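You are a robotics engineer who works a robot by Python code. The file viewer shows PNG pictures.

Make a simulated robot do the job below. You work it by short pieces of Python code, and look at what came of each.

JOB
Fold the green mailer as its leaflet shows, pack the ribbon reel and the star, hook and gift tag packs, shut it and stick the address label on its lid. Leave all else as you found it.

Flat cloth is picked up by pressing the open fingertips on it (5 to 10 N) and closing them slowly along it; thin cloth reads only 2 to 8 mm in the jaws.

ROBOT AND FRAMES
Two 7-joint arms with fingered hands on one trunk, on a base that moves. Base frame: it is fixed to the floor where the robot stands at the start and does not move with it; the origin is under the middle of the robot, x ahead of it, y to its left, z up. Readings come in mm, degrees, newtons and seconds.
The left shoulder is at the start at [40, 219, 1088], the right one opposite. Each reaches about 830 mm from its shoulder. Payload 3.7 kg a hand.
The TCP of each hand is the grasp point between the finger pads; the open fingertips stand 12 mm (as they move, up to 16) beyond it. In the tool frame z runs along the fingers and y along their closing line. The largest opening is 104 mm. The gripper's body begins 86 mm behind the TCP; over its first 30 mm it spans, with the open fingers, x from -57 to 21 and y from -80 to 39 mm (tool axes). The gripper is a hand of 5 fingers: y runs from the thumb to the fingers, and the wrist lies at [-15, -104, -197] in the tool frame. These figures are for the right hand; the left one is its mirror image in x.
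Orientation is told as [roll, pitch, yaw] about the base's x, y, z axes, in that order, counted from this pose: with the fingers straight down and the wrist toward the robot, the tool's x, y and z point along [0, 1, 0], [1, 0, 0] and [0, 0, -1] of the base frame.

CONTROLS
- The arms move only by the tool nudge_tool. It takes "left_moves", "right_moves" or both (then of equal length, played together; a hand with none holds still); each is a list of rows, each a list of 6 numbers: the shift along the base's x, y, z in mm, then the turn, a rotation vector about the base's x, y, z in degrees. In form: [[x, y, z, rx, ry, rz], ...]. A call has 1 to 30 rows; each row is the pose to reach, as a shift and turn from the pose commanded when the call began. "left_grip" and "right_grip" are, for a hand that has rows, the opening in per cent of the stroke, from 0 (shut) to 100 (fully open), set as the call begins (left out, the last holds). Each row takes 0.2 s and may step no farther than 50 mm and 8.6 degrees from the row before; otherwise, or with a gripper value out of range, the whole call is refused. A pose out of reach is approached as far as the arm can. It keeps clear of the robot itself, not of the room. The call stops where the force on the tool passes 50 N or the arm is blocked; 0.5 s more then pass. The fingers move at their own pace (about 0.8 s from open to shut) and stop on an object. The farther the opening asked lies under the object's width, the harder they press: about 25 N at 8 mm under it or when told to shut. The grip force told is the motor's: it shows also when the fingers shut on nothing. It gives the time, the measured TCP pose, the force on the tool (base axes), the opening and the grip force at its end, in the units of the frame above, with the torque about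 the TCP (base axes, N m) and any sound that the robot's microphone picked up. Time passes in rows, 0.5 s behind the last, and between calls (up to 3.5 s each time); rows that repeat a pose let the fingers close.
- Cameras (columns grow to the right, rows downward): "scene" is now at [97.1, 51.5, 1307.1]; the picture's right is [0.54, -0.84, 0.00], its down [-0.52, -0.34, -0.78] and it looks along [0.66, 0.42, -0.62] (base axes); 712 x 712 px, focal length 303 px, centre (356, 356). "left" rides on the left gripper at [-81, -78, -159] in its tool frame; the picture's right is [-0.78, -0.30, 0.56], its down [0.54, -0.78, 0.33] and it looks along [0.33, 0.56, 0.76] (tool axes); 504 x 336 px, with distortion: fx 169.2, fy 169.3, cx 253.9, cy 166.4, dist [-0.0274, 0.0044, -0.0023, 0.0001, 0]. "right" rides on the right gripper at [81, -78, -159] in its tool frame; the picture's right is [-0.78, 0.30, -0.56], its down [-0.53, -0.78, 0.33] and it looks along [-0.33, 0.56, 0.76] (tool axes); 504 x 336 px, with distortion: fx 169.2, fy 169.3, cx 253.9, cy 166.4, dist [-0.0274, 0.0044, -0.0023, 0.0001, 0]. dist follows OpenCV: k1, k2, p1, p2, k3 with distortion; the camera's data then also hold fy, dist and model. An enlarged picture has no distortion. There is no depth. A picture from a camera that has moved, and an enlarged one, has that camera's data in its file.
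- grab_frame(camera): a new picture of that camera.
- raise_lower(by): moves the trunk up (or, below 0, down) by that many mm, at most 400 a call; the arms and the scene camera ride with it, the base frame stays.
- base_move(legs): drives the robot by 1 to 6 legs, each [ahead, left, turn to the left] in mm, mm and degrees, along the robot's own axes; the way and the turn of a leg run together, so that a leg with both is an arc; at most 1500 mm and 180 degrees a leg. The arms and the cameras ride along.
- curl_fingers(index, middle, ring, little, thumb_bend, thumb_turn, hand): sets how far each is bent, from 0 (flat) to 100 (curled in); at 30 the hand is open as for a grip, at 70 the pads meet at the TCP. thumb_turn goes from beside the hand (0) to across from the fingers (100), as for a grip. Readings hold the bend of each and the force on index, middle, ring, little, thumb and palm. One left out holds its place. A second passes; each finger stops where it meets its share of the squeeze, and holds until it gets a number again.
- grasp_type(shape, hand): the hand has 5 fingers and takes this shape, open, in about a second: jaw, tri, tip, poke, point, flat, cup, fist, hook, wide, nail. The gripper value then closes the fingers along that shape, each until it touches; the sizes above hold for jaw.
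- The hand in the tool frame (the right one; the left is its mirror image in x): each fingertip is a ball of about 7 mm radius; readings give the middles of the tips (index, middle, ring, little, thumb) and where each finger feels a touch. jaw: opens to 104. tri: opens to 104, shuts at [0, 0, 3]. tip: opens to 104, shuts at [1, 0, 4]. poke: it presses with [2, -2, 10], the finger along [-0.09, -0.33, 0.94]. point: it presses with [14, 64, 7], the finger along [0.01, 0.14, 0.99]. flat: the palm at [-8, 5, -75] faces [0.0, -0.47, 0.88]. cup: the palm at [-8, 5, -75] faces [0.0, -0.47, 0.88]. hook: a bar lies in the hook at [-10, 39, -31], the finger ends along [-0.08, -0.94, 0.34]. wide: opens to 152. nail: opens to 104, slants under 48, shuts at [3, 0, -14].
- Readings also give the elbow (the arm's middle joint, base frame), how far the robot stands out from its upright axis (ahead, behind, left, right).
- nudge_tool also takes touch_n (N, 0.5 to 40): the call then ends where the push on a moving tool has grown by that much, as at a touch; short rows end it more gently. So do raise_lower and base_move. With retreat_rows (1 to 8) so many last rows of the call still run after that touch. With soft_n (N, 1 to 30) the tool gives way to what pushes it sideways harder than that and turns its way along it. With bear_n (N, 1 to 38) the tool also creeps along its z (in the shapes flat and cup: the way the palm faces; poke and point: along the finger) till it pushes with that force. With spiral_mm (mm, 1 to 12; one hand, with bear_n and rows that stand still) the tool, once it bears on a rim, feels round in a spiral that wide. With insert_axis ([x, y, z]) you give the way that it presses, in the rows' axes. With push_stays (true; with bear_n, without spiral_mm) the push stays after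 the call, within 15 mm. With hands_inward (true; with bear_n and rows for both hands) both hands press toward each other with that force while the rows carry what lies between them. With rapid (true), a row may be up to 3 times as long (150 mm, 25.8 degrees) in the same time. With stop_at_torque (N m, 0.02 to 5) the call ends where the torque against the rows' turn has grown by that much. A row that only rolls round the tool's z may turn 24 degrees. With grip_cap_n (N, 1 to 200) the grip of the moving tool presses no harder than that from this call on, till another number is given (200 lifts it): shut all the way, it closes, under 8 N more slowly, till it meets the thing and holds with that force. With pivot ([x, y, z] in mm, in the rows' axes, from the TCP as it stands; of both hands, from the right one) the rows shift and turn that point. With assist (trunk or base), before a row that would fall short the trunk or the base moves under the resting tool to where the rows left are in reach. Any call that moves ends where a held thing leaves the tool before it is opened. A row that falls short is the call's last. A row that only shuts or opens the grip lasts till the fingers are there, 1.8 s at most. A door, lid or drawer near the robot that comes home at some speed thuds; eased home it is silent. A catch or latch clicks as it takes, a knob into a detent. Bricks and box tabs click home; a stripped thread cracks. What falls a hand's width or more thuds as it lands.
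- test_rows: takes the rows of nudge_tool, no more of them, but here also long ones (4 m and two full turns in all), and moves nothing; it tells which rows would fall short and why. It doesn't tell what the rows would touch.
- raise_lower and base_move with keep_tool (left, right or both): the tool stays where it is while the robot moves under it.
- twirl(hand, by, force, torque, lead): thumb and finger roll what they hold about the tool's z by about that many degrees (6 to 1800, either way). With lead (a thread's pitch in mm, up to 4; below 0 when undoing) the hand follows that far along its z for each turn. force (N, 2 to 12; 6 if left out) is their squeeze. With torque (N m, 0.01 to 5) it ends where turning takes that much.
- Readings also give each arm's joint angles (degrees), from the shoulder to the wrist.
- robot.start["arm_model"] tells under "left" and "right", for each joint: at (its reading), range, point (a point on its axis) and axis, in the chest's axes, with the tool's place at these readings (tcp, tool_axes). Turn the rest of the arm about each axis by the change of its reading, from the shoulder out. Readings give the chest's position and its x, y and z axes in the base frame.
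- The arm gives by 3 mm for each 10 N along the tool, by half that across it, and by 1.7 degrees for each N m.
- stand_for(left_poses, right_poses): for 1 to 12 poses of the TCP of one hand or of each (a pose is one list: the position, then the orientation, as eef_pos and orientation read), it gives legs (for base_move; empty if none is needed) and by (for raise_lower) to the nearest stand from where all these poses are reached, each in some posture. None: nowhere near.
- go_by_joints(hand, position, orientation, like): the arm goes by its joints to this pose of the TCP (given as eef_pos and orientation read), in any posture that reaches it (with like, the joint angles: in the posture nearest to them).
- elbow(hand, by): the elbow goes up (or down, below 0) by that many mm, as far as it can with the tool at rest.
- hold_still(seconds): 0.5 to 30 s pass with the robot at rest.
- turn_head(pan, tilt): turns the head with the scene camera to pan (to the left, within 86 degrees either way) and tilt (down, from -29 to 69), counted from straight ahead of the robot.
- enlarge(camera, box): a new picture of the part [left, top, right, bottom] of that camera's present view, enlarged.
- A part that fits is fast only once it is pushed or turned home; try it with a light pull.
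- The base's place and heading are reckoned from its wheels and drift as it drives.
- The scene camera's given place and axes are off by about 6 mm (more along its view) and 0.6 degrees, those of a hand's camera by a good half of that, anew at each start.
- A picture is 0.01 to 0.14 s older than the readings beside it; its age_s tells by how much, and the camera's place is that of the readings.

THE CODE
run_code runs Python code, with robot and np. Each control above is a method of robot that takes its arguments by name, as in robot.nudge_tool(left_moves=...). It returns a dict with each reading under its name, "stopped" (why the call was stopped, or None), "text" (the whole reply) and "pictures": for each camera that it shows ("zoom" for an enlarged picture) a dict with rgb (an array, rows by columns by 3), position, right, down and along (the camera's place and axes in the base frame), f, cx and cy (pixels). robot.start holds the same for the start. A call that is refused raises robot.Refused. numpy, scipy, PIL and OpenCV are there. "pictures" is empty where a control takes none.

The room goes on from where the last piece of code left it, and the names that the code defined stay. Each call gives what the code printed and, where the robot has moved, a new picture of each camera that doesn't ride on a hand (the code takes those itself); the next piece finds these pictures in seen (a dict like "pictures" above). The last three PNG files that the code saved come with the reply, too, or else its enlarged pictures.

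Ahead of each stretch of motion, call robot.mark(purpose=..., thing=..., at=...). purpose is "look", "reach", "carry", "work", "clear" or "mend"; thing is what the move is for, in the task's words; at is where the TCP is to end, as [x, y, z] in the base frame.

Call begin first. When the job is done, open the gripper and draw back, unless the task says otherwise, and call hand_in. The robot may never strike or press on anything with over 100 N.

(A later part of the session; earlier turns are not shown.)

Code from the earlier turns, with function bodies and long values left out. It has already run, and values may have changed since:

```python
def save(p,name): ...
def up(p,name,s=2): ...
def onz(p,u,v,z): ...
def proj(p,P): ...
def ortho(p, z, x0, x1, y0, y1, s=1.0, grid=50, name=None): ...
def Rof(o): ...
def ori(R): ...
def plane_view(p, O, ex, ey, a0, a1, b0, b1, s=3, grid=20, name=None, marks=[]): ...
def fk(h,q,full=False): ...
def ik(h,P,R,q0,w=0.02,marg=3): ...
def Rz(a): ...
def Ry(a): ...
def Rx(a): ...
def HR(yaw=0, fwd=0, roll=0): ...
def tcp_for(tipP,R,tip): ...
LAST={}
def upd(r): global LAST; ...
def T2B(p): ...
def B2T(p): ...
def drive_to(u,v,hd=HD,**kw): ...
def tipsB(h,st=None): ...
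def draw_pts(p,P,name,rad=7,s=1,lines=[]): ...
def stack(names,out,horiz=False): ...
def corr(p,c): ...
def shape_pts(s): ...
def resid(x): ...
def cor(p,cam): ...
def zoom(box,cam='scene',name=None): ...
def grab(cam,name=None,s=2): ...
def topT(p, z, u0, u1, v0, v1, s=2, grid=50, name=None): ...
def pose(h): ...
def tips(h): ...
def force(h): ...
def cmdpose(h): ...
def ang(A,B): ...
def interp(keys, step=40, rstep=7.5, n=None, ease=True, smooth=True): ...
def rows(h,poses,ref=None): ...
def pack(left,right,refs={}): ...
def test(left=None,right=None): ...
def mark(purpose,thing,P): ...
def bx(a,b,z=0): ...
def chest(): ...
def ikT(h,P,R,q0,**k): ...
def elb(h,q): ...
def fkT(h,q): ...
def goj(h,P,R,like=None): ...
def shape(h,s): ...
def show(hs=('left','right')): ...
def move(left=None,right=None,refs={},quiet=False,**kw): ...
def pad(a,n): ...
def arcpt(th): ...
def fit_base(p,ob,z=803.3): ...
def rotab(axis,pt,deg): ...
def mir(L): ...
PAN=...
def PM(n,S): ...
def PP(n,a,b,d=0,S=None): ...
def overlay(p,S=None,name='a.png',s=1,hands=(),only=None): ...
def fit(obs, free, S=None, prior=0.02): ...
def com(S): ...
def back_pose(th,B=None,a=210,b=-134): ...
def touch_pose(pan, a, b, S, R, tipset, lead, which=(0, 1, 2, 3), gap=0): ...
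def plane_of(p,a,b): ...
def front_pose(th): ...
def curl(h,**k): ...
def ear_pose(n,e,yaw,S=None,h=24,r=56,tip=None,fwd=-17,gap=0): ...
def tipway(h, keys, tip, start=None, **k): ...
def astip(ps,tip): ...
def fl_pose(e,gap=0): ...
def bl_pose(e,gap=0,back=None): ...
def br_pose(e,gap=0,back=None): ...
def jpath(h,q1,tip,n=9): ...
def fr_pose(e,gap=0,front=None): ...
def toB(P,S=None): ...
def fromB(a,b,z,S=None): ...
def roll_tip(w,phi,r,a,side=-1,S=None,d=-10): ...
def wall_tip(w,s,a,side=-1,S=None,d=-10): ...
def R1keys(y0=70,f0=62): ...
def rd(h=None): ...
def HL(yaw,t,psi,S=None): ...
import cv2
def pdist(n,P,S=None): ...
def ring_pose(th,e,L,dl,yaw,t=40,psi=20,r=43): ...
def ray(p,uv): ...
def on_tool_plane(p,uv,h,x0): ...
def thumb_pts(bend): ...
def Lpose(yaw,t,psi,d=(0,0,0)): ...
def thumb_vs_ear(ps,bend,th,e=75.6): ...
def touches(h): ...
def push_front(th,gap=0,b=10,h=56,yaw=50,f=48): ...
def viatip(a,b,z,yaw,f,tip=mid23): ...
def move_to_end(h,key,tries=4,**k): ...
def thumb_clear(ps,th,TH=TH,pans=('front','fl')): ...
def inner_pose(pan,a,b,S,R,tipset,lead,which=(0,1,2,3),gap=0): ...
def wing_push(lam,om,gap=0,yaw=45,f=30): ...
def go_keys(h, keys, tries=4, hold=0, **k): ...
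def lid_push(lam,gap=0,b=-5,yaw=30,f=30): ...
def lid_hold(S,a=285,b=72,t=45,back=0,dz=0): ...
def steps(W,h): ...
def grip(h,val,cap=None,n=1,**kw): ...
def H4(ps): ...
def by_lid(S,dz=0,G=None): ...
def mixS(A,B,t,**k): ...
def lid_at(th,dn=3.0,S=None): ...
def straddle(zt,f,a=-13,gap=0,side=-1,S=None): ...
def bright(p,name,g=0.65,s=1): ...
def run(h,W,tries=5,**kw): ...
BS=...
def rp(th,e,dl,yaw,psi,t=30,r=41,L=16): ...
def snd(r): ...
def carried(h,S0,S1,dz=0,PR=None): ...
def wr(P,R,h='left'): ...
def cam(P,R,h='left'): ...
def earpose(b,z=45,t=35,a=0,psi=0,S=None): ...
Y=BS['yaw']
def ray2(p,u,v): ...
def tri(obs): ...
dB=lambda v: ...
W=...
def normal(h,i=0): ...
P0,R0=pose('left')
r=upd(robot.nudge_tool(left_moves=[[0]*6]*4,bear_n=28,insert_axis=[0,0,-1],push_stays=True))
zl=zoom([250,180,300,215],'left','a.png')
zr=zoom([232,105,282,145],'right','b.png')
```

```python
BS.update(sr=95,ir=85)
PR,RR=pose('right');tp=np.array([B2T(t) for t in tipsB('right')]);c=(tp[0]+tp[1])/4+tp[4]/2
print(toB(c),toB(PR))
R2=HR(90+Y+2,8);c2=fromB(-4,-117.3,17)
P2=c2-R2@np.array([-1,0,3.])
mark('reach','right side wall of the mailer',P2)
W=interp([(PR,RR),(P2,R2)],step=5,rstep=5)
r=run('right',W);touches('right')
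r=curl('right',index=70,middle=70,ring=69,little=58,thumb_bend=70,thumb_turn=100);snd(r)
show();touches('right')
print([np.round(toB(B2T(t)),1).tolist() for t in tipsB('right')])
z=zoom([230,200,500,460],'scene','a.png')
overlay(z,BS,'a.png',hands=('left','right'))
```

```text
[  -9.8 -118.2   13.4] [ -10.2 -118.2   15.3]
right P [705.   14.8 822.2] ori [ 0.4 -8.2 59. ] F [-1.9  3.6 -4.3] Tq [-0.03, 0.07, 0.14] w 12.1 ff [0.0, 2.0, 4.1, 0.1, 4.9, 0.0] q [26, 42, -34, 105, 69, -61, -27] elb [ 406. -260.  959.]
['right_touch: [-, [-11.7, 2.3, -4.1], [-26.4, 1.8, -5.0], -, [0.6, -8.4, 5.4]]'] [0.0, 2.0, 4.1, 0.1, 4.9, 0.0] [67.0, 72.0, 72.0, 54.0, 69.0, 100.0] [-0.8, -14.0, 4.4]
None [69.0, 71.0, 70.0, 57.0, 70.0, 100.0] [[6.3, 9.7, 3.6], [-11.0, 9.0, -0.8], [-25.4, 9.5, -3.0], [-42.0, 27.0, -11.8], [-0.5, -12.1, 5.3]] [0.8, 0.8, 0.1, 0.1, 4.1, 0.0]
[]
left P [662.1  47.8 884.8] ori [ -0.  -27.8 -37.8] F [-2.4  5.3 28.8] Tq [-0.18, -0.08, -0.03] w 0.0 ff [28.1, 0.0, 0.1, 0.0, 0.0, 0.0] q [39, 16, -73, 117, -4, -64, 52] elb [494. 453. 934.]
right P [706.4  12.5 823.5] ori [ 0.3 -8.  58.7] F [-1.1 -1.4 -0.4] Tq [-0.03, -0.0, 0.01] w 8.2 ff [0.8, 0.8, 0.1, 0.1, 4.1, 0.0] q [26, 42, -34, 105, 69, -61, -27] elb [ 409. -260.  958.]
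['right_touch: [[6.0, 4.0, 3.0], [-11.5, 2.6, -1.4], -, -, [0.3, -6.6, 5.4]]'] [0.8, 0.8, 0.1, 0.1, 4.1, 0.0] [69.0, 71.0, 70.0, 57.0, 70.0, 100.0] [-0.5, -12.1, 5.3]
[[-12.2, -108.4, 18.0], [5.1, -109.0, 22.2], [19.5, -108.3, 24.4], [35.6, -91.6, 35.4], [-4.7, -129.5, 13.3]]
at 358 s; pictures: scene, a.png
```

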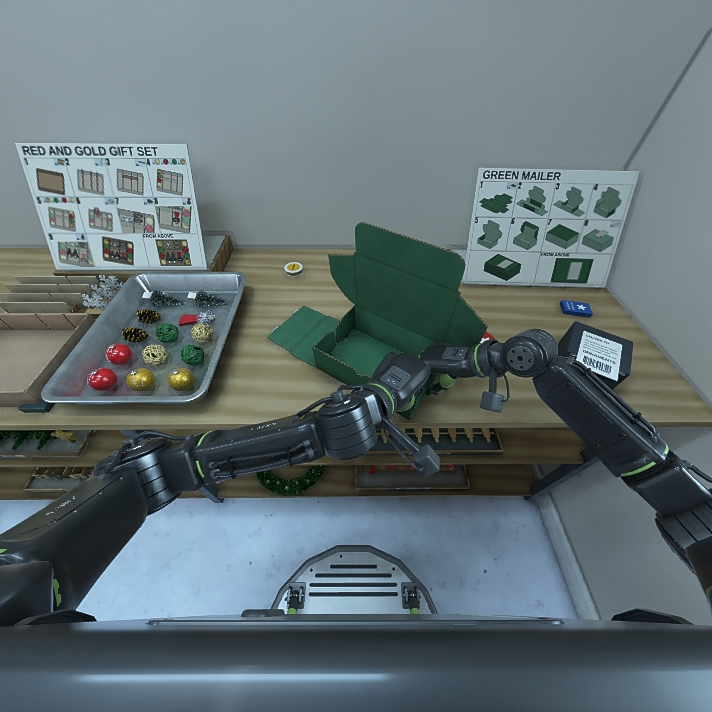

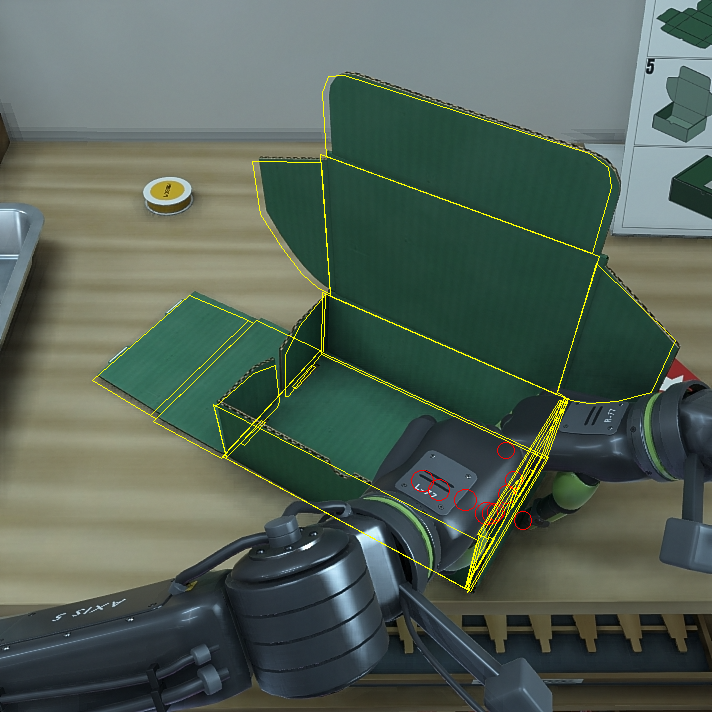

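```python
r=curl('right',index=88,middle=71,ring=69,little=58,thumb_bend=80,thumb_turn=100);snd(r)
BS.update(yaw=-34.3,u=777.5,v=106);Y=BS['yaw']
S1=dict(BS,u=694,v=135,yaw=12)
TL=np.array([[-6,70,0],[10.9,70.5,1.5],[28,70,-3],[44,66,-23]],float);midL=TL[1];thL=np.array([0.2,-7.4,1.8])
def lpose(a,b,z,f,S=None,yr=0,tip=midL):
    S=S or BS;R=HR(-90+S['yaw']+yr,f);return tcp_for(fromB(a,b,z,S),R,tip),R
q=np.array(LAST['left_joint angles'])
for k in [lpose(-42,325,60,55,S1),lpose(-42,315,-16,62,S1),lpose(-42,262,-14,62,S1),lpose(-20,200,130,62,S1),lpose(0,70,70,25,S1)]:
    q,e=ikT('left',*k,q);print(np.round(k[0]),wr(*k),np.round(q),round(e,2),np.round(elb('left',q)))
```

```text
None [69.0, 71.0, 70.0, 57.0, 70.0, 100.0] [[6.4, 8.0, 4.4], [-10.7, 9.6, 1.5], [-27.2, 7.8, -2.0], [-42.0, 27.0, -11.8], [-0.5, -12.1, 5.3]] [1.8, 1.3, 0.8, 0.0, 5.8, 0.0]
[]
[566. 483. 806.] [535. 702. 834.] [ 22.  71. -71.  70.   5.  85.  40.] 0.03 [ 347.  674. 1058.]
[570. 466. 726.] [538. 687. 726.] [ 22.  48. -71.  37.   3. 103.  36.] 0.03 [385. 605. 963.]
[581. 414. 728.] [549. 635. 728.] [ 21.  50. -71.  50.   3.  91.  35.] 0.01 [380. 610. 967.]
[615. 358. 872.] [583. 579. 872.] [ 27.  67. -67.  90.   7.  66.  45.] 0.01 [ 365.  666. 1048.]
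[655. 264. 845.] [633. 441. 979.] [  76.   59. -110.  107.  -24.   21.   86.] 0.04 [ 469.  640. 1120.]
at 359 s; pictures: scene
```

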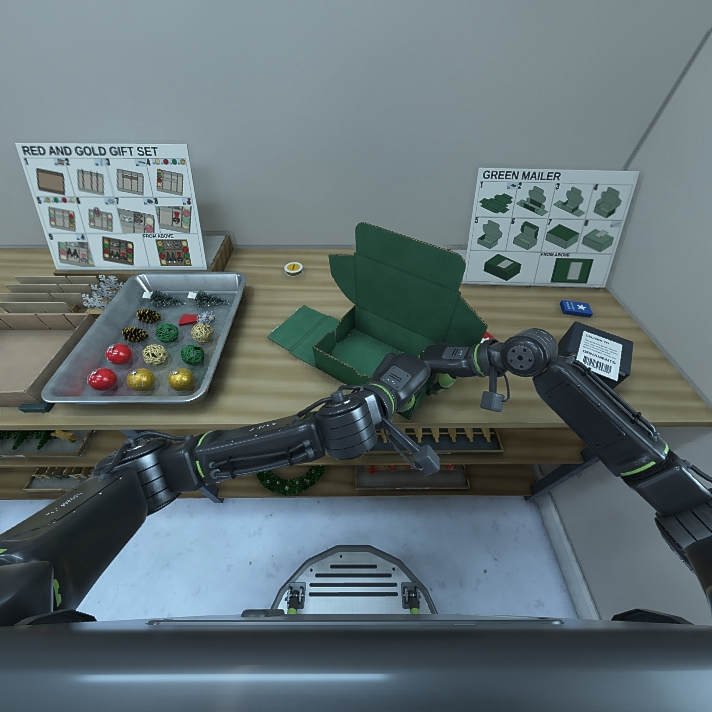

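```python
seq=[lpose(0,108,25,8,S1,tip=[11,8,3]),lpose(0,70,70,25,S1),lpose(0,80,125,45,S1),lpose(-10,130,140,58,S1),lpose(-20,200,120,62,S1),lpose(-35,250,50,62,S1),lpose(-42,262,-14,62,S1),lpose(-42,315,-16,62,S1),lpose(-42,325,60,55,S1)]
q=np.array([26,45,-33,109,82,-66,-42.])
for k in seq:
    q,e=ikT('left',*k,q);print(np.round(k[0]),wr(*k),np.round(q),round(e,2),np.round(elb('left',q)))
```

```text
[659. 247. 830.] [ 647.  377. 1011.] [ 29.  38. -39. 109.  74. -67. -36.] 0.0 [430. 567. 951.]
[655. 264. 845.] [633. 441. 979.] [ 16.  40. -25. 107.  92. -60. -56.] 0.01 [378. 580. 936.]
[656. 261. 880.] [627. 472. 945.] [  7.  33. -12. 103. 110. -63. -73.] 0.01 [347. 552. 906.]
[638. 296. 884.] [607. 516. 901.] [  0.  29.  -2.  97. 123. -72. -86.] 0.01 [314. 535. 891.]
[615. 358. 862.] [583. 579. 862.] [ -4.  30.   5.  88. 130. -84. -94.] 0.0 [294. 544. 895.]
[590. 404. 792.] [558. 625. 792.] [  -4.   31.    6.   70.  130.  -95. -107.] 0.01 [296. 545. 896.]
[581. 414. 728.] [549. 635. 728.] [   3.   29.    2.   50.  127. -103. -120.] 0.01 [327. 535. 892.]
[570. 466. 726.] [538. 687. 726.] [   8.   33.    1.   37.  127. -112. -125.] 0.01 [350. 553. 908.]
[566. 483. 806.] [535. 702. 834.] [  -8.   40.   11.   70.  132.  -99. -106.] 0.01 [281. 589. 928.]
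at 359 s; pictures: none, as the robot has not moved
```

```python
P1,R1=pose('left');P0,R0=cmdpose('left');print(P0,P1)
hov=lpose(-42,325,75,42,S1,yr=12)
keys=[(P0+[0,0,-1],R0),(P1+[-2,4,24],R1),(np.array([625,190,935.]),HR(-45,14)),(np.array([580,380,905.]),HR(-60,20)),hov]
WL=interp(keys,step=42,rstep=7)
q=np.array(LAST['left_joint angles'])
for w in WL[1::2]+[WL[-1]]:
    q,e=ikT('left',*w,q);print(np.round(w[0]),np.round(q),round(e,2))
PRc=cmdpose('right');kR=carried('right',BS,dict(S1,yaw=14,u=690),dz=0.5,PR=PRc);print(kR[0],ori(kR[1]),ikT('right',*kR,LAST['right_joint angles']))
n=len(WL);WR=[PRc]*2+interp([PRc,kR],n=n-2)
print(n,steps(WL,'left'),steps(WR,'right'));t=test(left=WL,right=WR)
```

```text
[663.7  46.  876.9] [661.9  47.7 884.7]
[661.  50. 905.] [ 41.  17. -72. 120.  -1. -67.  51.] 0.0
[646. 101. 927.] [ 46.  25. -68. 129.  15. -72.  47.] 0.0
[625. 190. 935.] [ 49.  43. -63. 137.  36. -68.  41.] 0.01
[607. 267. 929.] [ 46.  67. -62. 141.  48. -44.  28.] 0.01
[589. 343. 915.] [ 41.  87. -65. 136.  83. -20. -14.] 0.05
[573. 411. 892.] [  61.   96.  -95.  124.  161.  -25. -102.] 0.08
[559. 468. 851.] [ 109.  105. -144.  111.  161.  -46. -114.] 24.79
[554. 489. 832.] [ 109.  107. -144.  107.  161.  -51. -117.] 43.82
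[554. 489. 832.] [ 109.  107. -144.  107.  161.  -51. -117.] 43.82
[712.3  20.2 824.2] [  0.1  -8.2 107.2] (array([ 44. ,  29.1, -38.7,  74.8,  90.5, -91.9, -79.7]), np.float64(0.018621119574469342))
16 (np.float64(47.0), np.float64(6.5)) (np.float64(0.8), np.float64(4.2))
TEST: every row is in reach
left fingertips at the last pose, as now bent (base frame): [[168.0, 718.0, 823.0], [140.0, 746.0, 857.0], [142.0, 764.0, 861.0], [142.0, 777.0, 865.0], [136.0, 732.0, 853.0]]
right fingertips at the last pose, as now bent (base frame): [[558.0, 433.0, 820.0], [569.0, 446.0, 823.0], [580.0, 458.0, 826.0], [575.0, 480.0, 839.0], [578.0, 425.0, 816.0]]
at 359 s; pictures: scene
```

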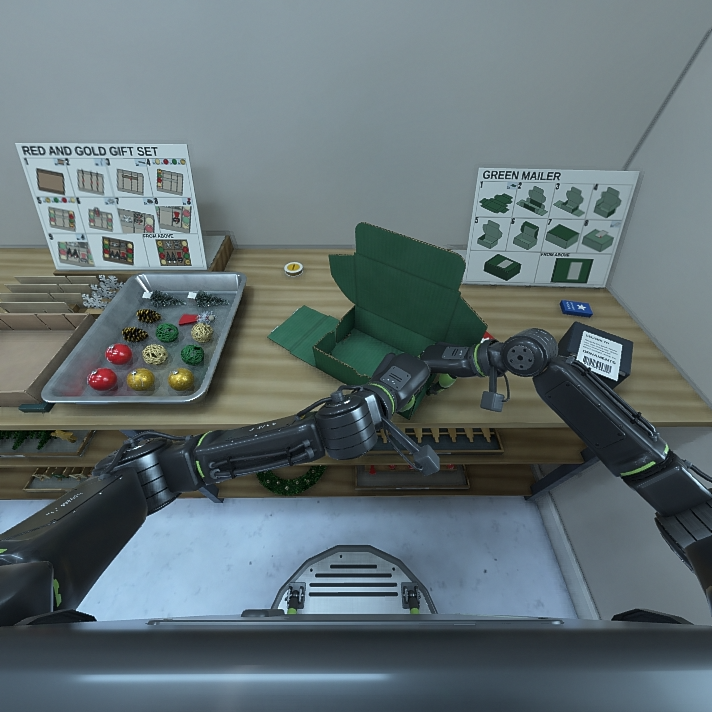

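```python
mid=(np.array([630,110,945.]),HR(-42,20))
qm,e=ikT('left',*mid,LAST['left_joint angles']);print(np.round(qm),e)
qh,e=ikT('left',*hov,[-5,35,8,80,125,-85,-90]);print(np.round(qh),e,hov[0])
for t in np.linspace(0,1,9):
    qq=qm+(qh-qm)*t;P,R=fkT('left',qq);print(round(t,2),np.round(P),ori(R),cam(P,R),np.round(elb('left',qq)))
```

```text
[ 48.  26. -67. 133.  20. -76.  47.] 0.0062339253745811824
[-24.  37.  28.  95. 122. -84. -91.] 0.005847616178125671 [553.7 488.5 832.2]
0.0 [630. 110. 945.] [  0. -20. -42.] [ 481.  135. 1068.] [516. 502. 979.]
0.12 [636. 146. 906.] [ -1.3 -10.2 -45.4] [ 507.  166. 1051.] [484. 511. 952.]
0.25 [632. 184. 872.] [ -5.9  -3.6 -50.8] [ 526.  211. 1033.] [448. 521. 930.]
0.38 [620. 223. 844.] [-12.1  -2.1 -56.9] [ 536.  269. 1013.] [409. 531. 914.]
0.5 [606. 264. 824.] [-17.8  -5.8 -61.9] [536. 335. 991.] [369. 542. 905.]
0.62 [591. 310. 811.] [-20.6 -13.6 -64.4] [522. 407. 965.] [327. 552. 903.]
0.75 [578. 361. 808.] [-19.4 -23.5 -64.7] [496. 479. 939.] [286. 563. 907.]
0.88 [566. 420. 814.] [-13.  -33.6 -64.3] [457. 546. 915.] [246. 573. 918.]
1.0 [554. 489. 832.] [ -0. -42. -66.] [413. 606. 898.] [209. 582. 936.]
at 359 s; pictures: none, as the robot has not moved
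```

```python
keys=[(P0+[0,0,-1],R0),(P1+[-2,4,24],R1),(np.array([640,150,930.]),HR(-66,16)),(np.array([600,330,912.]),HR(-76,18)),hov]
WL=interp(keys,step=42,rstep=7)
C=np.array([285,381,1168.])
print([int(np.linalg.norm(wr(*w)-C)) for w in WL])
n=len(WL);WR=[PRc]*2+interp([PRc,kR],n=n-2)
print(n,steps(WL,'left'),steps(WR,'right'));t=test(left=WL,right=WR)
if 'every row' in t['text']:
    robot.mark(purpose='carry',thing='mailer: turn it so that the left flap overhangs',at=[float(x) for x in T2B(kR[0])])
    r=move(left=WL,right=WR,grip_cap_n=22);touches('right')
    z=zoom([180,240,500,500],'scene','a.png')
    overlay(z,S1,'b.png',hands=('left','right'))
```

```text
[357, 346, 336, 329, 324, 323, 326, 319, 313, 312, 318, 327, 340, 363, 394, 421, 439, 445]
18 (np.float64(43.1), np.float64(6.6)) (np.float64(0.7), np.float64(3.7))
TEST: every row is in reach
left fingertips at the last pose, as now bent (base frame): [[168.0, 718.0, 823.0], [140.0, 746.0, 857.0], [142.0, 764.0, 861.0], [142.0, 777.0, 865.0], [136.0, 732.0, 853.0]]
right fingertips at the last pose, as now bent (base frame): [[558.0, 433.0, 820.0], [569.0, 446.0, 823.0], [580.0, 458.0, 826.0], [575.0, 480.0, 839.0], [578.0, 425.0, 816.0]]
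left P [555.7 490.6 822.3] ori [ -0.2 -40.1 -65.5] F [-0.7  1.  -0.1] Tq [-0.01, -0.01, 0.02] w 0.0 ff [0.0, 0.1, 0.0, 0.0, 0.0, 0.0] q [-30, 46, 21, 95, 130, -74, -97] elb [203. 619. 972.]
right P [714.8  20.5 822.8] ori [ -0.2  -7.8 106.7] F [0.5 0.7 0.2] Tq [-0.02, -0.03, -0.02] w 8.8 ff [2.7, 4.4, 0.0, 0.1, 6.6, 0.0] q [45, 31, -42, 76, 93, -90, -79] elb [ 493. -209.  981.]
['right_touch: [[9.7, 3.9, 3.5], [-10.4, -1.2, 0.6], -, -, [-0.2, -9.4, 6.3]]'] [2.7, 4.4, 0.0, 0.1, 6.6, 0.0] [69.0, 71.0, 69.0, 57.0, 70.0, 100.0] [0.9, -14.6, 5.5]
at 364 s; pictures: scene, a.png, b.png
```

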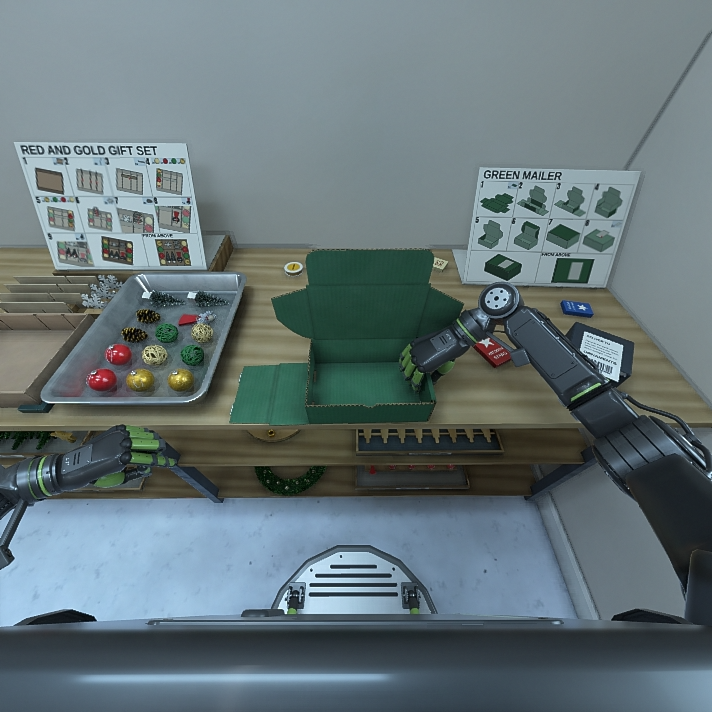

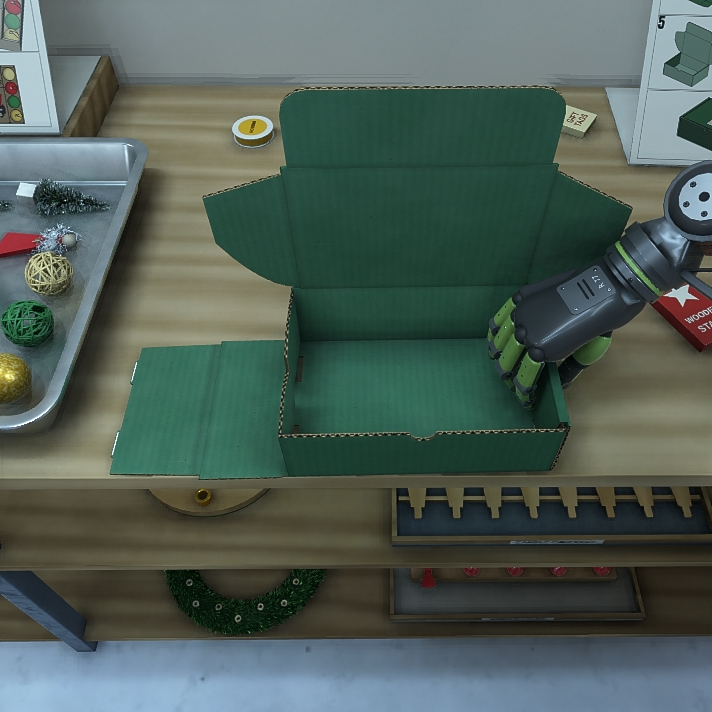

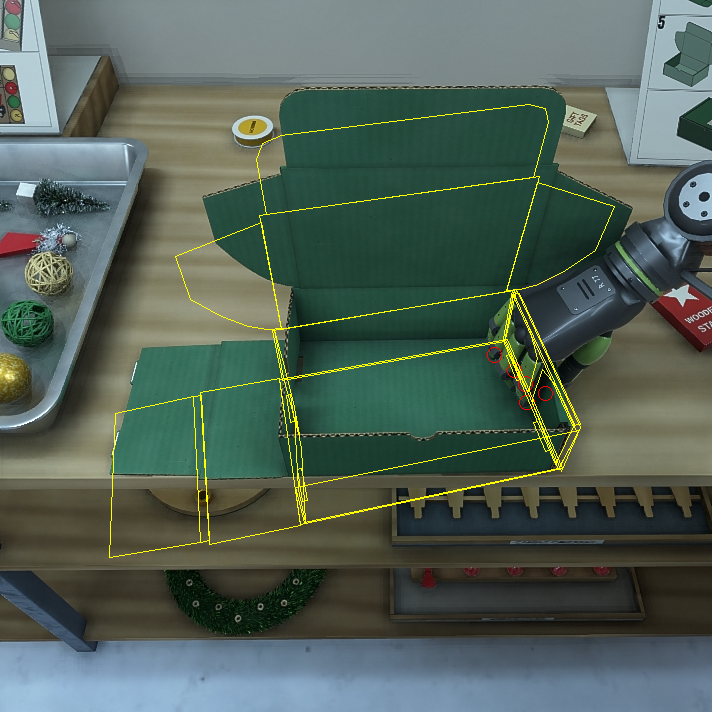

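```python
mark('reach','left side flap of the mailer',lpose(-42,262,-14,60,S1,yr=12)[0])
r=curl('left',index=23,middle=23,ring=23,little=23,thumb_bend=70,thumb_turn=100)
P,R=pose('right');k=(P+[-14,0,0.5],Rz(12)@R)
print(ikT('right',*k,LAST['right_joint angles']))
mark('carry','mailer: turn it so that the left flap overhangs',k[0])
r=go_keys('right',[k],step=5,rstep=3);touches('right');touches('left');print(LAST['left_fingertips'])
z=zoom([180,240,500,500],'scene','a.png')
overlay(z,dict(S1,u=680),'b.png',hands=('left','right'))
```

```text
None [47.0, 79.0, 82.0, 84.0, 88.0, 100.0] [[-4.4, 29.6, 8.5], [9.7, 6.7, -25.3], [27.3, 0.3, -33.3], [40.0, -3.7, -42.6], [-4.9, 11.0, -16.6]] [0.0, 0.0, 0.0, 0.0, 0.0, 0.0]
(array([ 48.1,  29.7, -46. ,  72.9,  95.1, -95.5, -87.9]), np.float64(0.003414209175520431))
right P [700.   18.3 823.5] ori [ -0.1  -7.9 119. ] F [-0.  -0.4 -0.7] Tq [-0.0, -0.04, 0.03] w 8.3 ff [1.7, 1.0, 1.6, 0.0, 4.2, 0.0] q [47, 29, -44, 73, 94, -97, -88] elb [ 505. -200.  988.]
['right_touch: [[6.7, 3.3, 2.4], [-11.6, 4.0, 3.6], [-27.7, 5.1, -0.5], -, [-3.1, -6.7, 5.4]]'] [1.7, 1.0, 1.6, 0.0, 4.2, 0.0] [70.0, 68.0, 67.0, 57.0, 70.0, 100.0] [-3.7, -11.8, 4.8]
[] [0.1, 0.0, 0.1, 0.0, 0.1, 0.1] [38.0, 42.0, 51.0, 63.0, 73.0, 100.0] [-0.1, -8.4, 2.8]
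[[-5.5, 43.9, 7.3], [10.4, 47.7, -4.0], [27.1, 36.5, -10.3], [47.1, 23.0, -22.5], [-0.1, -8.4, 2.8]]
at 367 s; pictures: scene, a.png, b.png
```

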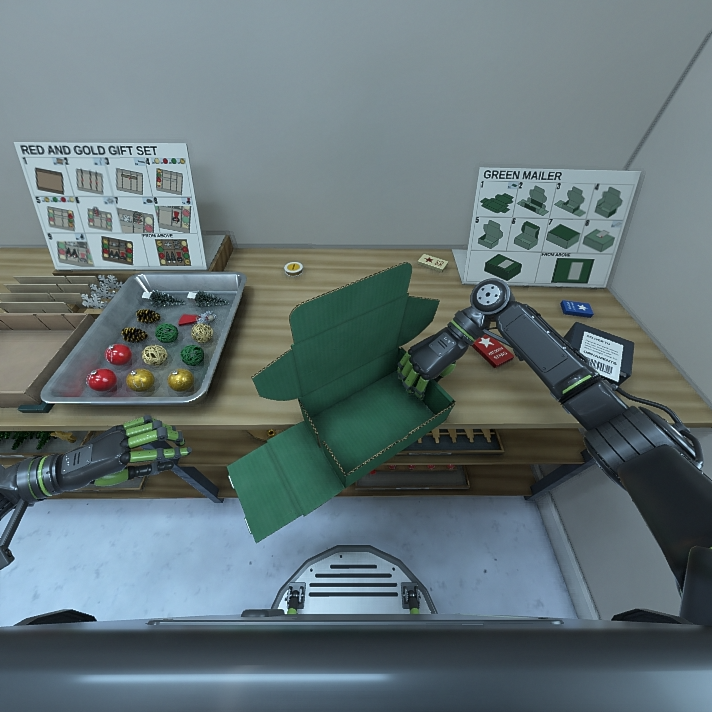

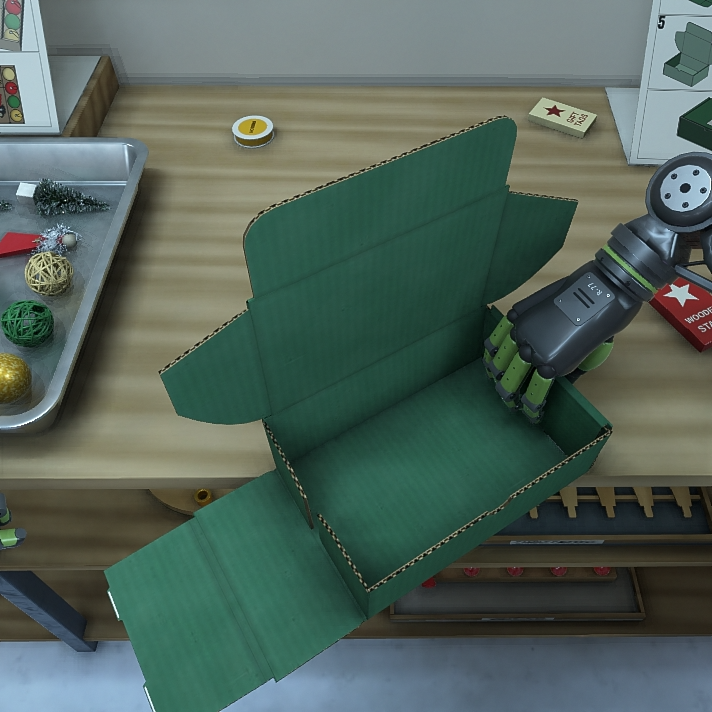

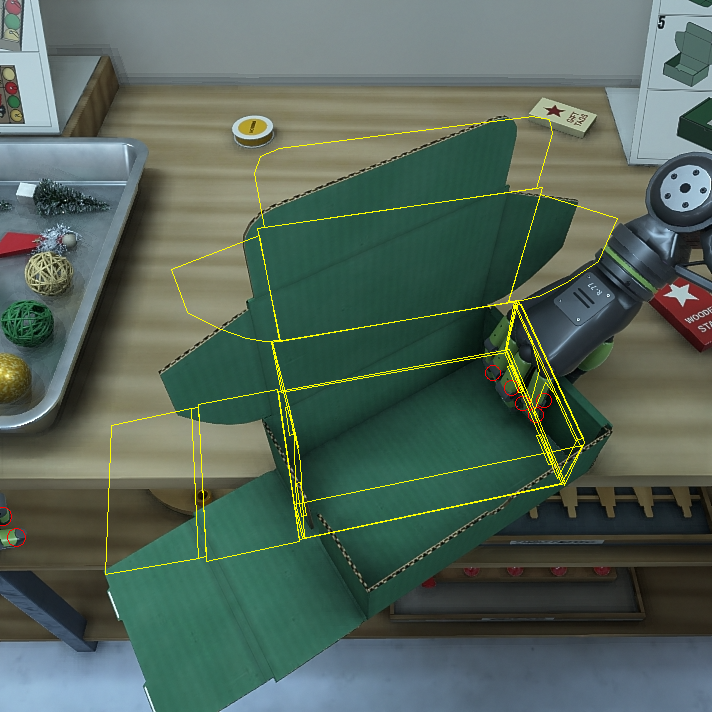

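```python
obs=[(z,'front',-154,117.5,(369,590)),(z,'front',-154,-117.5,(607,433)),(z,'back',154,117.5,(264,420)),(z,'base',-77.5,120.5,(367,619)),
(z,'lid',305,109.5,(247,302)),(z,'lid',305,-109.5,(509,186)),(z,'wl',275,177.5,(160,373)),(z,'wr',275,-177.5,(578,202)),(z,'il',72,279.5,(105,571)),(z,'ol',-79,198,(277,683)),(z,'ol',79,198,(196,512)),(z,'fl',-136,191,(319,515))]
S=fit(obs,['u','v','z','tilt','roll','yaw','front','back','lid','wl','wr','fl'],dict(BS,u=640,v=115,yaw=33));BS.update(S);Y=BS['yaw']
print([np.round(toB(B2T(t)),1).tolist() for t in tipsB('right')])
def com(S):
    m=0;c=np.zeros(3)
    for n,v in PAN.items():
        p=np.array(v[3],np.float32);M=cv2.moments(p);A=abs(M['m00']);c+=A*PP(n,M['m10']/M['m00'],M['m01']/M['m00'],0,S);m+=A
    return c/m
print(com(BS),toB(com(BS)))
```

```text
{'u': 644.4, 'v': 120.2, 'z': 801.7, 'tilt': 1.8, 'roll': -0.2, 'yaw': 32.4, 'front': 89.0, 'back': 82.9, 'lid': 8.3, 'wl': -0.1, 'wr': 18.3, 'fl': 89.2} res [-1.  -0.   1.3 -1.   0.1  0.  -1.7  1.9  1.3  0.1 -1.3  0.  -0.1  0.1  0.2 -0.1  0.  -0.8  1.7 -1.2 -1.3  0.   0.6  0.9]
[[-13.7, -107.4, 20.5], [3.1, -106.3, 18.0], [21.3, -106.1, 21.6], [37.8, -93.6, 36.4], [-4.1, -127.1, 15.1]]
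[658.9 141.2 871.2] [25.8  9.7 68.7]
at 367 s; pictures: none, as the robot has not moved
```

```python
P,R=pose('right');k=(P+[18,0,0],Rz(-12)@R)
mark('mend','mailer: bring it back from the edge',k[0])
r=curl('right',index=80,middle=71,ring=68,thumb_bend=78,thumb_turn=100)
r=go_keys('right',[k],step=5,rstep=3);touches('right');touches('left');print(LAST['left_fingertips'])
z=zoom([180,240,500,540],'scene','a.png')
overlay(z,dict(BS,u=684,v=130,yaw=20,tilt=0,roll=0,z=803.3),'b.png',hands=('left','right'))
```

```text
None [68.0, 71.0, 69.0, 57.0, 69.0, 100.0] [[5.7, 10.2, 4.2], [-10.1, 5.1, 2.8], [-27.3, 10.3, 0.0], [-41.7, 27.0, -11.9], [4.4, -10.6, 2.9]] [10.1, 6.8, 0.0, 0.0, 16.8, 0.1]
right P [716.8  18.6 823.4] ori [  0.2  -7.9 107. ] F [ 0.2 -0.3 -0.3] Tq [-0.02, -0.04, 0.05] w 5.0 ff [9.9, 7.0, 0.0, 0.0, 16.8, 0.0] q [46, 30, -42, 74, 93, -90, -80] elb [ 495. -204.  982.]
['right_touch: [[6.8, 5.1, 2.5], [-9.1, 2.0, 0.9], -, -, [2.9, -5.1, 4.3]]'] [9.9, 7.0, 0.0, 0.0, 16.8, 0.0] [68.0, 71.0, 69.0, 57.0, 69.0, 100.0] [4.4, -10.6, 2.9]
[] [0.0, 0.0, 0.0, 0.1, 0.0, 0.1] [23.0, 23.0, 23.0, 42.0, 74.0, 100.0] [-0.1, -8.4, 2.8]
[[-6.2, 68.3, -2.4], [10.5, 71.1, 2.4], [28.2, 69.2, -3.3], [44.0, 47.2, -16.8], [-0.1, -8.4, 2.8]]
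at 370 s; pictures: scene, a.png, b.png
```

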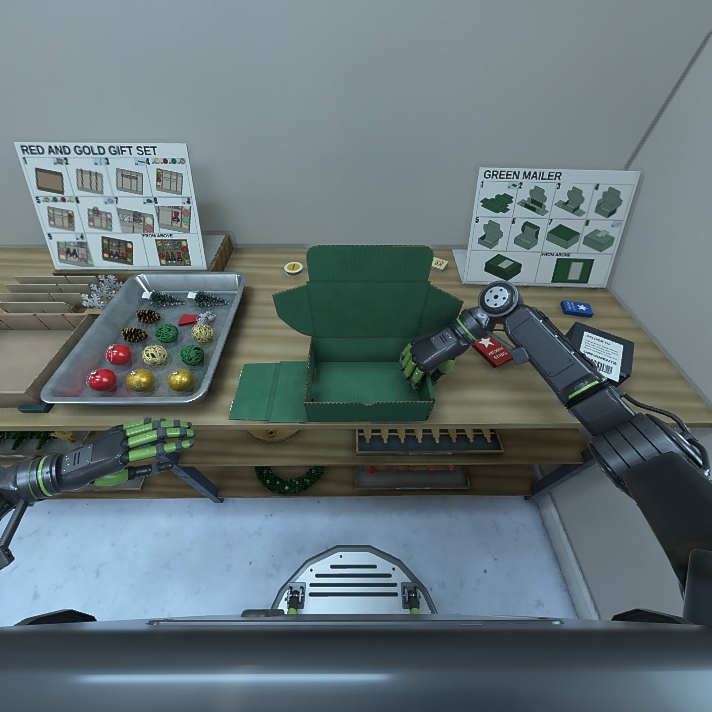

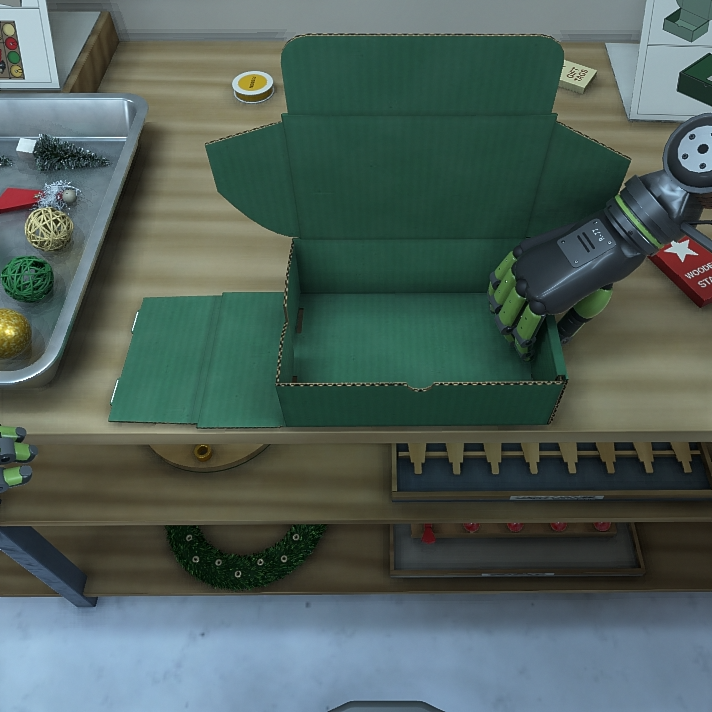

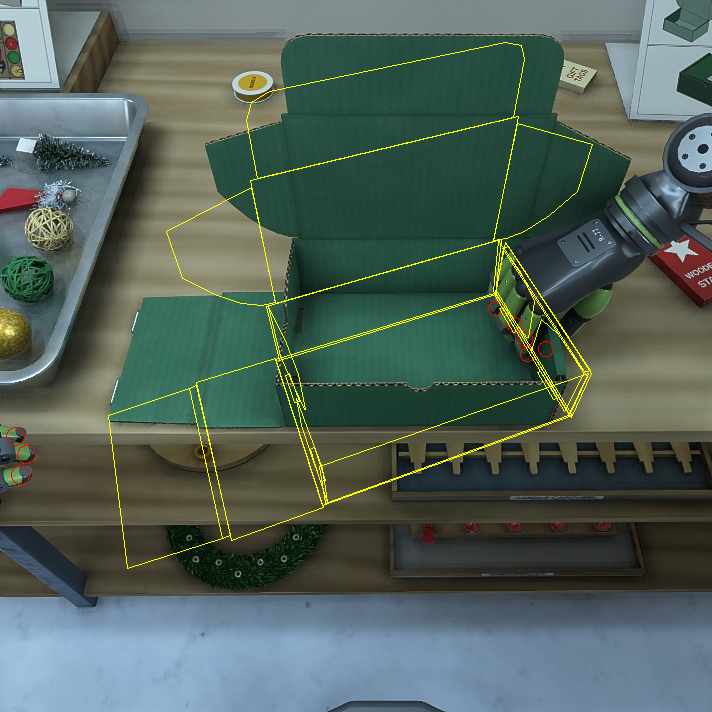

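```python
P,R=pose('right');k=(P+[-8,0,0],Rz(14)@R)
mark('carry','mailer: turn it so that the left flap overhangs',k[0])
r=go_keys('right',[k],step=3,rstep=2.2);touches('right');touches('left');print(LAST['left_fingertips'])
z=zoom([180,240,500,540],'scene','a.png')
overlay(z,dict(BS,u=686,v=134,yaw=13,tilt=0,roll=0,z=803.3),'b.png',hands=('left','right'))
```

```text
right P [709.8  19.7 823.7] ori [  0.   -8.  121.2] F [0.2 0.1 0.2] Tq [0.05, -0.02, -0.08] w 5.1 ff [11.6, 5.4, 0.1, 0.1, 16.2, 0.0] q [49, 27, -44, 68, 94, -99, -92] elb [ 515. -189.  993.]
['right_touch: [[7.1, 6.2, 3.2], [-8.4, -0.5, 1.5], -, -, [4.0, -5.1, 4.6]]'] [11.6, 5.4, 0.1, 0.1, 16.2, 0.0] [68.0, 71.0, 68.0, 57.0, 69.0, 99.0] [6.3, -10.7, 2.0]
[] [0.0, 0.0, 0.0, 0.0, 0.1, 0.0] [23.0, 23.0, 23.0, 24.0, 72.0, 100.0] [-0.1, -8.4, 2.8]
[[-6.2, 68.3, -2.4], [10.5, 71.1, 2.4], [28.2, 69.2, -3.3], [45.9, 61.0, -20.8], [-0.1, -8.4, 2.8]]
at 372 s; pictures: scene, a.png, b.png
```

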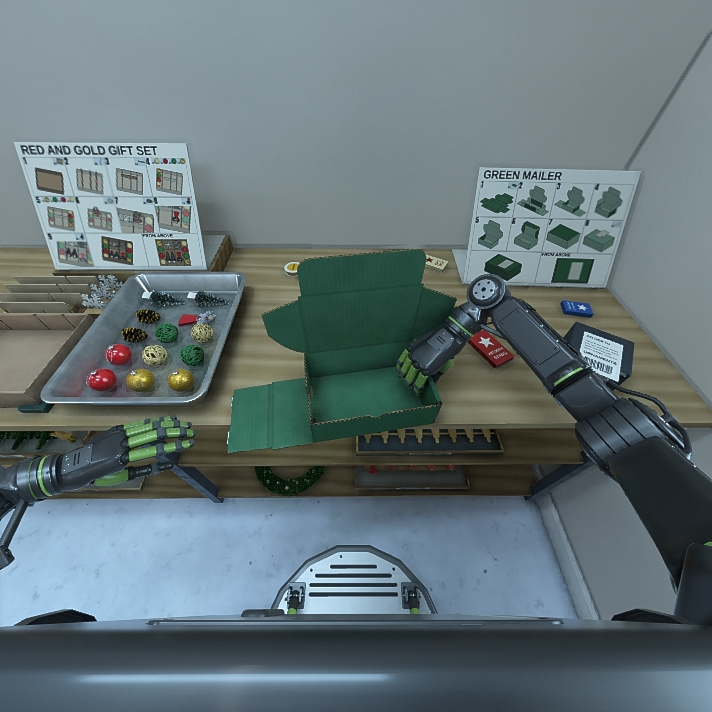

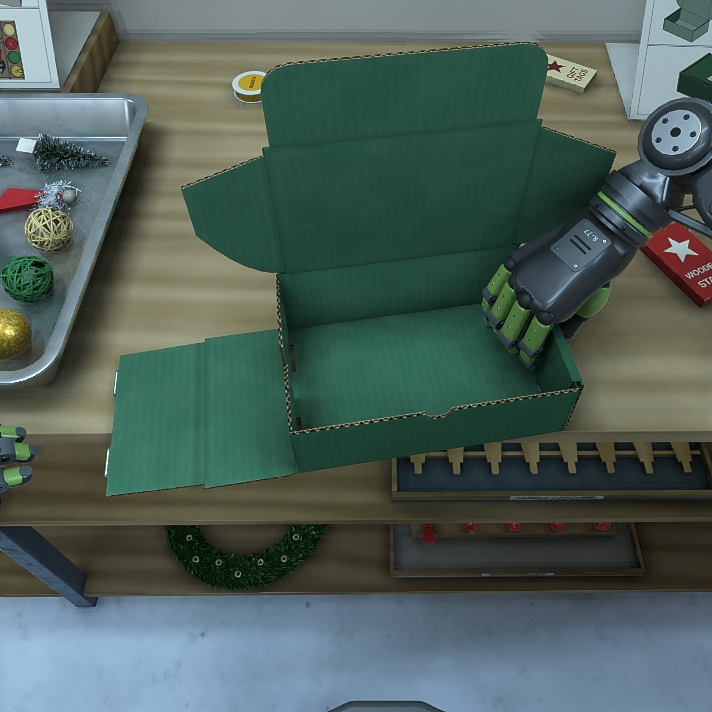

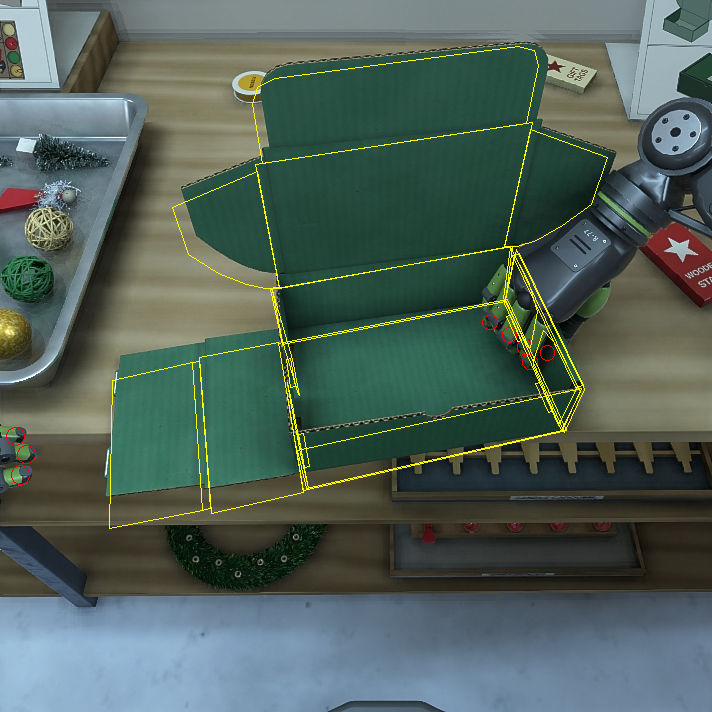

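```python
obs=[(z,'front',-154,117.5,(291,432)),(z,'front',-154,-117.5,(579,390)),(z,'back',154,117.5,(277,273)),(z,'base',-77.5,120.5,(298,472)),
(z,'lid',305,109.5,(263,149)),(z,'lid',305,-109.5,(541,121)),(z,'wl',275,177.5,(182,188)),(z,'wr',275,-177.5,(616,152)),(z,'il',72,279.5,(120,355)),(z,'il',-72,279.5,(107,495)),(z,'ol',-79,198,(207,488)),(z,'ol',79,198,(206,338))]
S=fit(obs,['u','v','yaw','front','back','lid','wl','wr'],dict(BS,u=693,v=135,yaw=9,tilt=0,roll=0,z=803.3));BS.update(S);Y=BS['yaw']
P0,R0=pose('right')
mark('clear','right side wall of the mailer',P0+[0,0,85])
r=curl('right',index=52,middle=52,ring=52,little=52,thumb_bend=52,thumb_turn=100)
print([np.round(toB(B2T(t))).tolist() for t in tipsB('right')])
Rq=HR(Y+72,12)
keys=[(P0,R0),(P0+dB([-6,0,35]),Rz(-10)@R0),(P0+dB([-10,4,76]),HR(Y+88,8)),(fromB(-10,-50,104),HR(Y+76,10)),(fromB(-6,-18,98),Rq)]
WR=interp(keys,step=28,rstep=6)
pre=lpose(-48,312,-17,58,yr=22);print(pre[0],wr(*pre),ikT('left',*pre,LAST['left_joint angles']))
WL=interp([pose('left'),pre],n=len(WR))
t=test(left=WL,right=WR)
for w in WL[::2]: print([np.round(w[0]+w[1]@np.array(t)).tolist() for t in LAST['left_fingertips'][1:4]])
```

```text
{'u': 695.6, 'v': 133.9, 'yaw': 9.1, 'front': 87.8, 'back': 81.7, 'lid': 10.2, 'wl': 0.3, 'wr': 11.6} res [ 0.2  1.  -1.2 -0.7  0.5  0.4 -1.2 -0.   1.3  0.4 -0.4 -0.2  0.1 -0.  -0.9  0.2  1.6 -0.4  1.   0.8 -1.   0.1  0.2 -0.6]
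None [52.0, 53.0, 52.0, 52.0, 52.0, 100.0] [[5.9, 30.4, 4.0], [-10.8, 29.3, 3.6], [-26.5, 31.2, -0.6], [-41.6, 33.5, -11.2], [-0.3, -32.5, 3.2]] [0.1, 0.0, 0.1, 0.0, 0.0, 0.1]
[[-21.0, -89.0, 21.0], [-5.0, -84.0, 21.0], [9.0, -76.0, 25.0], [23.0, -70.0, 36.0], [8.0, -144.0, 13.0]]
[569.7 461.9 727.3] [468. 660. 744.] (array([ -14. ,   28.5,   14.2,   64.8,  132. ,  -88.1, -118.5]), np.float64(0.01444579012786916))
TEST: every row is in reach
left fingertips at the last pose, as now bent (base frame): [[222.0, 686.0, 788.0], [233.0, 701.0, 788.0], [235.0, 719.0, 789.0], [224.0, 743.0, 792.0], [191.0, 708.0, 720.0]]
right fingertips at the last pose, as now bent (base frame): [[477.0, 521.0, 903.0], [493.0, 528.0, 903.0], [507.0, 536.0, 907.0], [521.0, 542.0, 920.0], [510.0, 469.0, 891.0]]
[[589.0, 444.0, 864.0], [603.0, 456.0, 867.0], [612.0, 479.0, 875.0]]
[[592.0, 441.0, 846.0], [605.0, 454.0, 849.0], [613.0, 478.0, 856.0]]
[[594.0, 438.0, 827.0], [607.0, 451.0, 829.0], [614.0, 476.0, 835.0]]
[[597.0, 436.0, 807.0], [609.0, 449.0, 809.0], [616.0, 475.0, 813.0]]
[[599.0, 434.0, 789.0], [611.0, 448.0, 791.0], [616.0, 473.0, 793.0]]
at 373 s; pictures: scene
```

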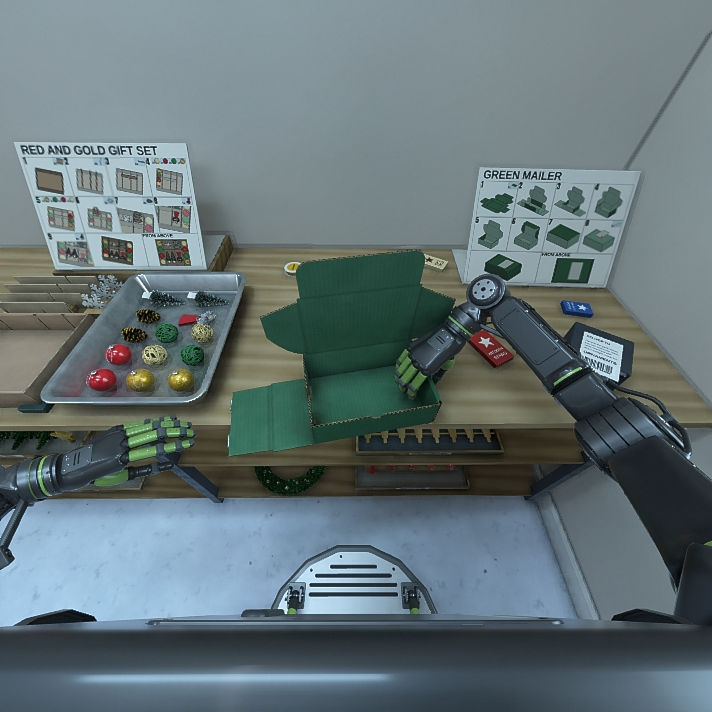

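```python
mark('reach','floor of the mailer, to hold it down',fromB(-6,-18,10))
r=move(left=WL,right=WR)
if not r['stopped']: shape('right','poke')
z=zoom([180,240,500,540],'scene','a.png')
overlay(z,BS,'b.png',hands=('left','right'))
pl=grab('left','c.png',2)
```

```text
left P [569.2 461.5 728.9] ori [  0.1 -58.1 -59.2] F [ 0.2 -0.2 -0.1] Tq [0.03, 0.02, 0.0] w 61.9 ff [0.0, 0.0, 0.1, 0.1, 0.0, 0.1] q [-15, 30, 12, 66, 134, -86, -119] elb [245. 548. 901.]
right P [692.5 114.9 903.9] ori [  0.3 -11.9  80.7] F [ 0.1 -0.1  0.1] Tq [-0.01, -0.0, -0.04] w 47.1 ff [0.1, 0.0, 0.0, 0.0, 0.0, 0.0] q [41, 32, -40, 104, 80, -72, -34] elb [ 475. -211.  969.]
None [71.0, 93.0, 94.0, 95.0, 100.0, 100.0] [[2.6, 0.8, 3.6], [-9.2, -3.6, -46.3], [-25.3, -7.0, -52.4], [-37.7, -8.9, -61.3], [6.2, -2.9, -40.6]]
at 377 s; pictures: scene, a.png, b.png, c.png
```

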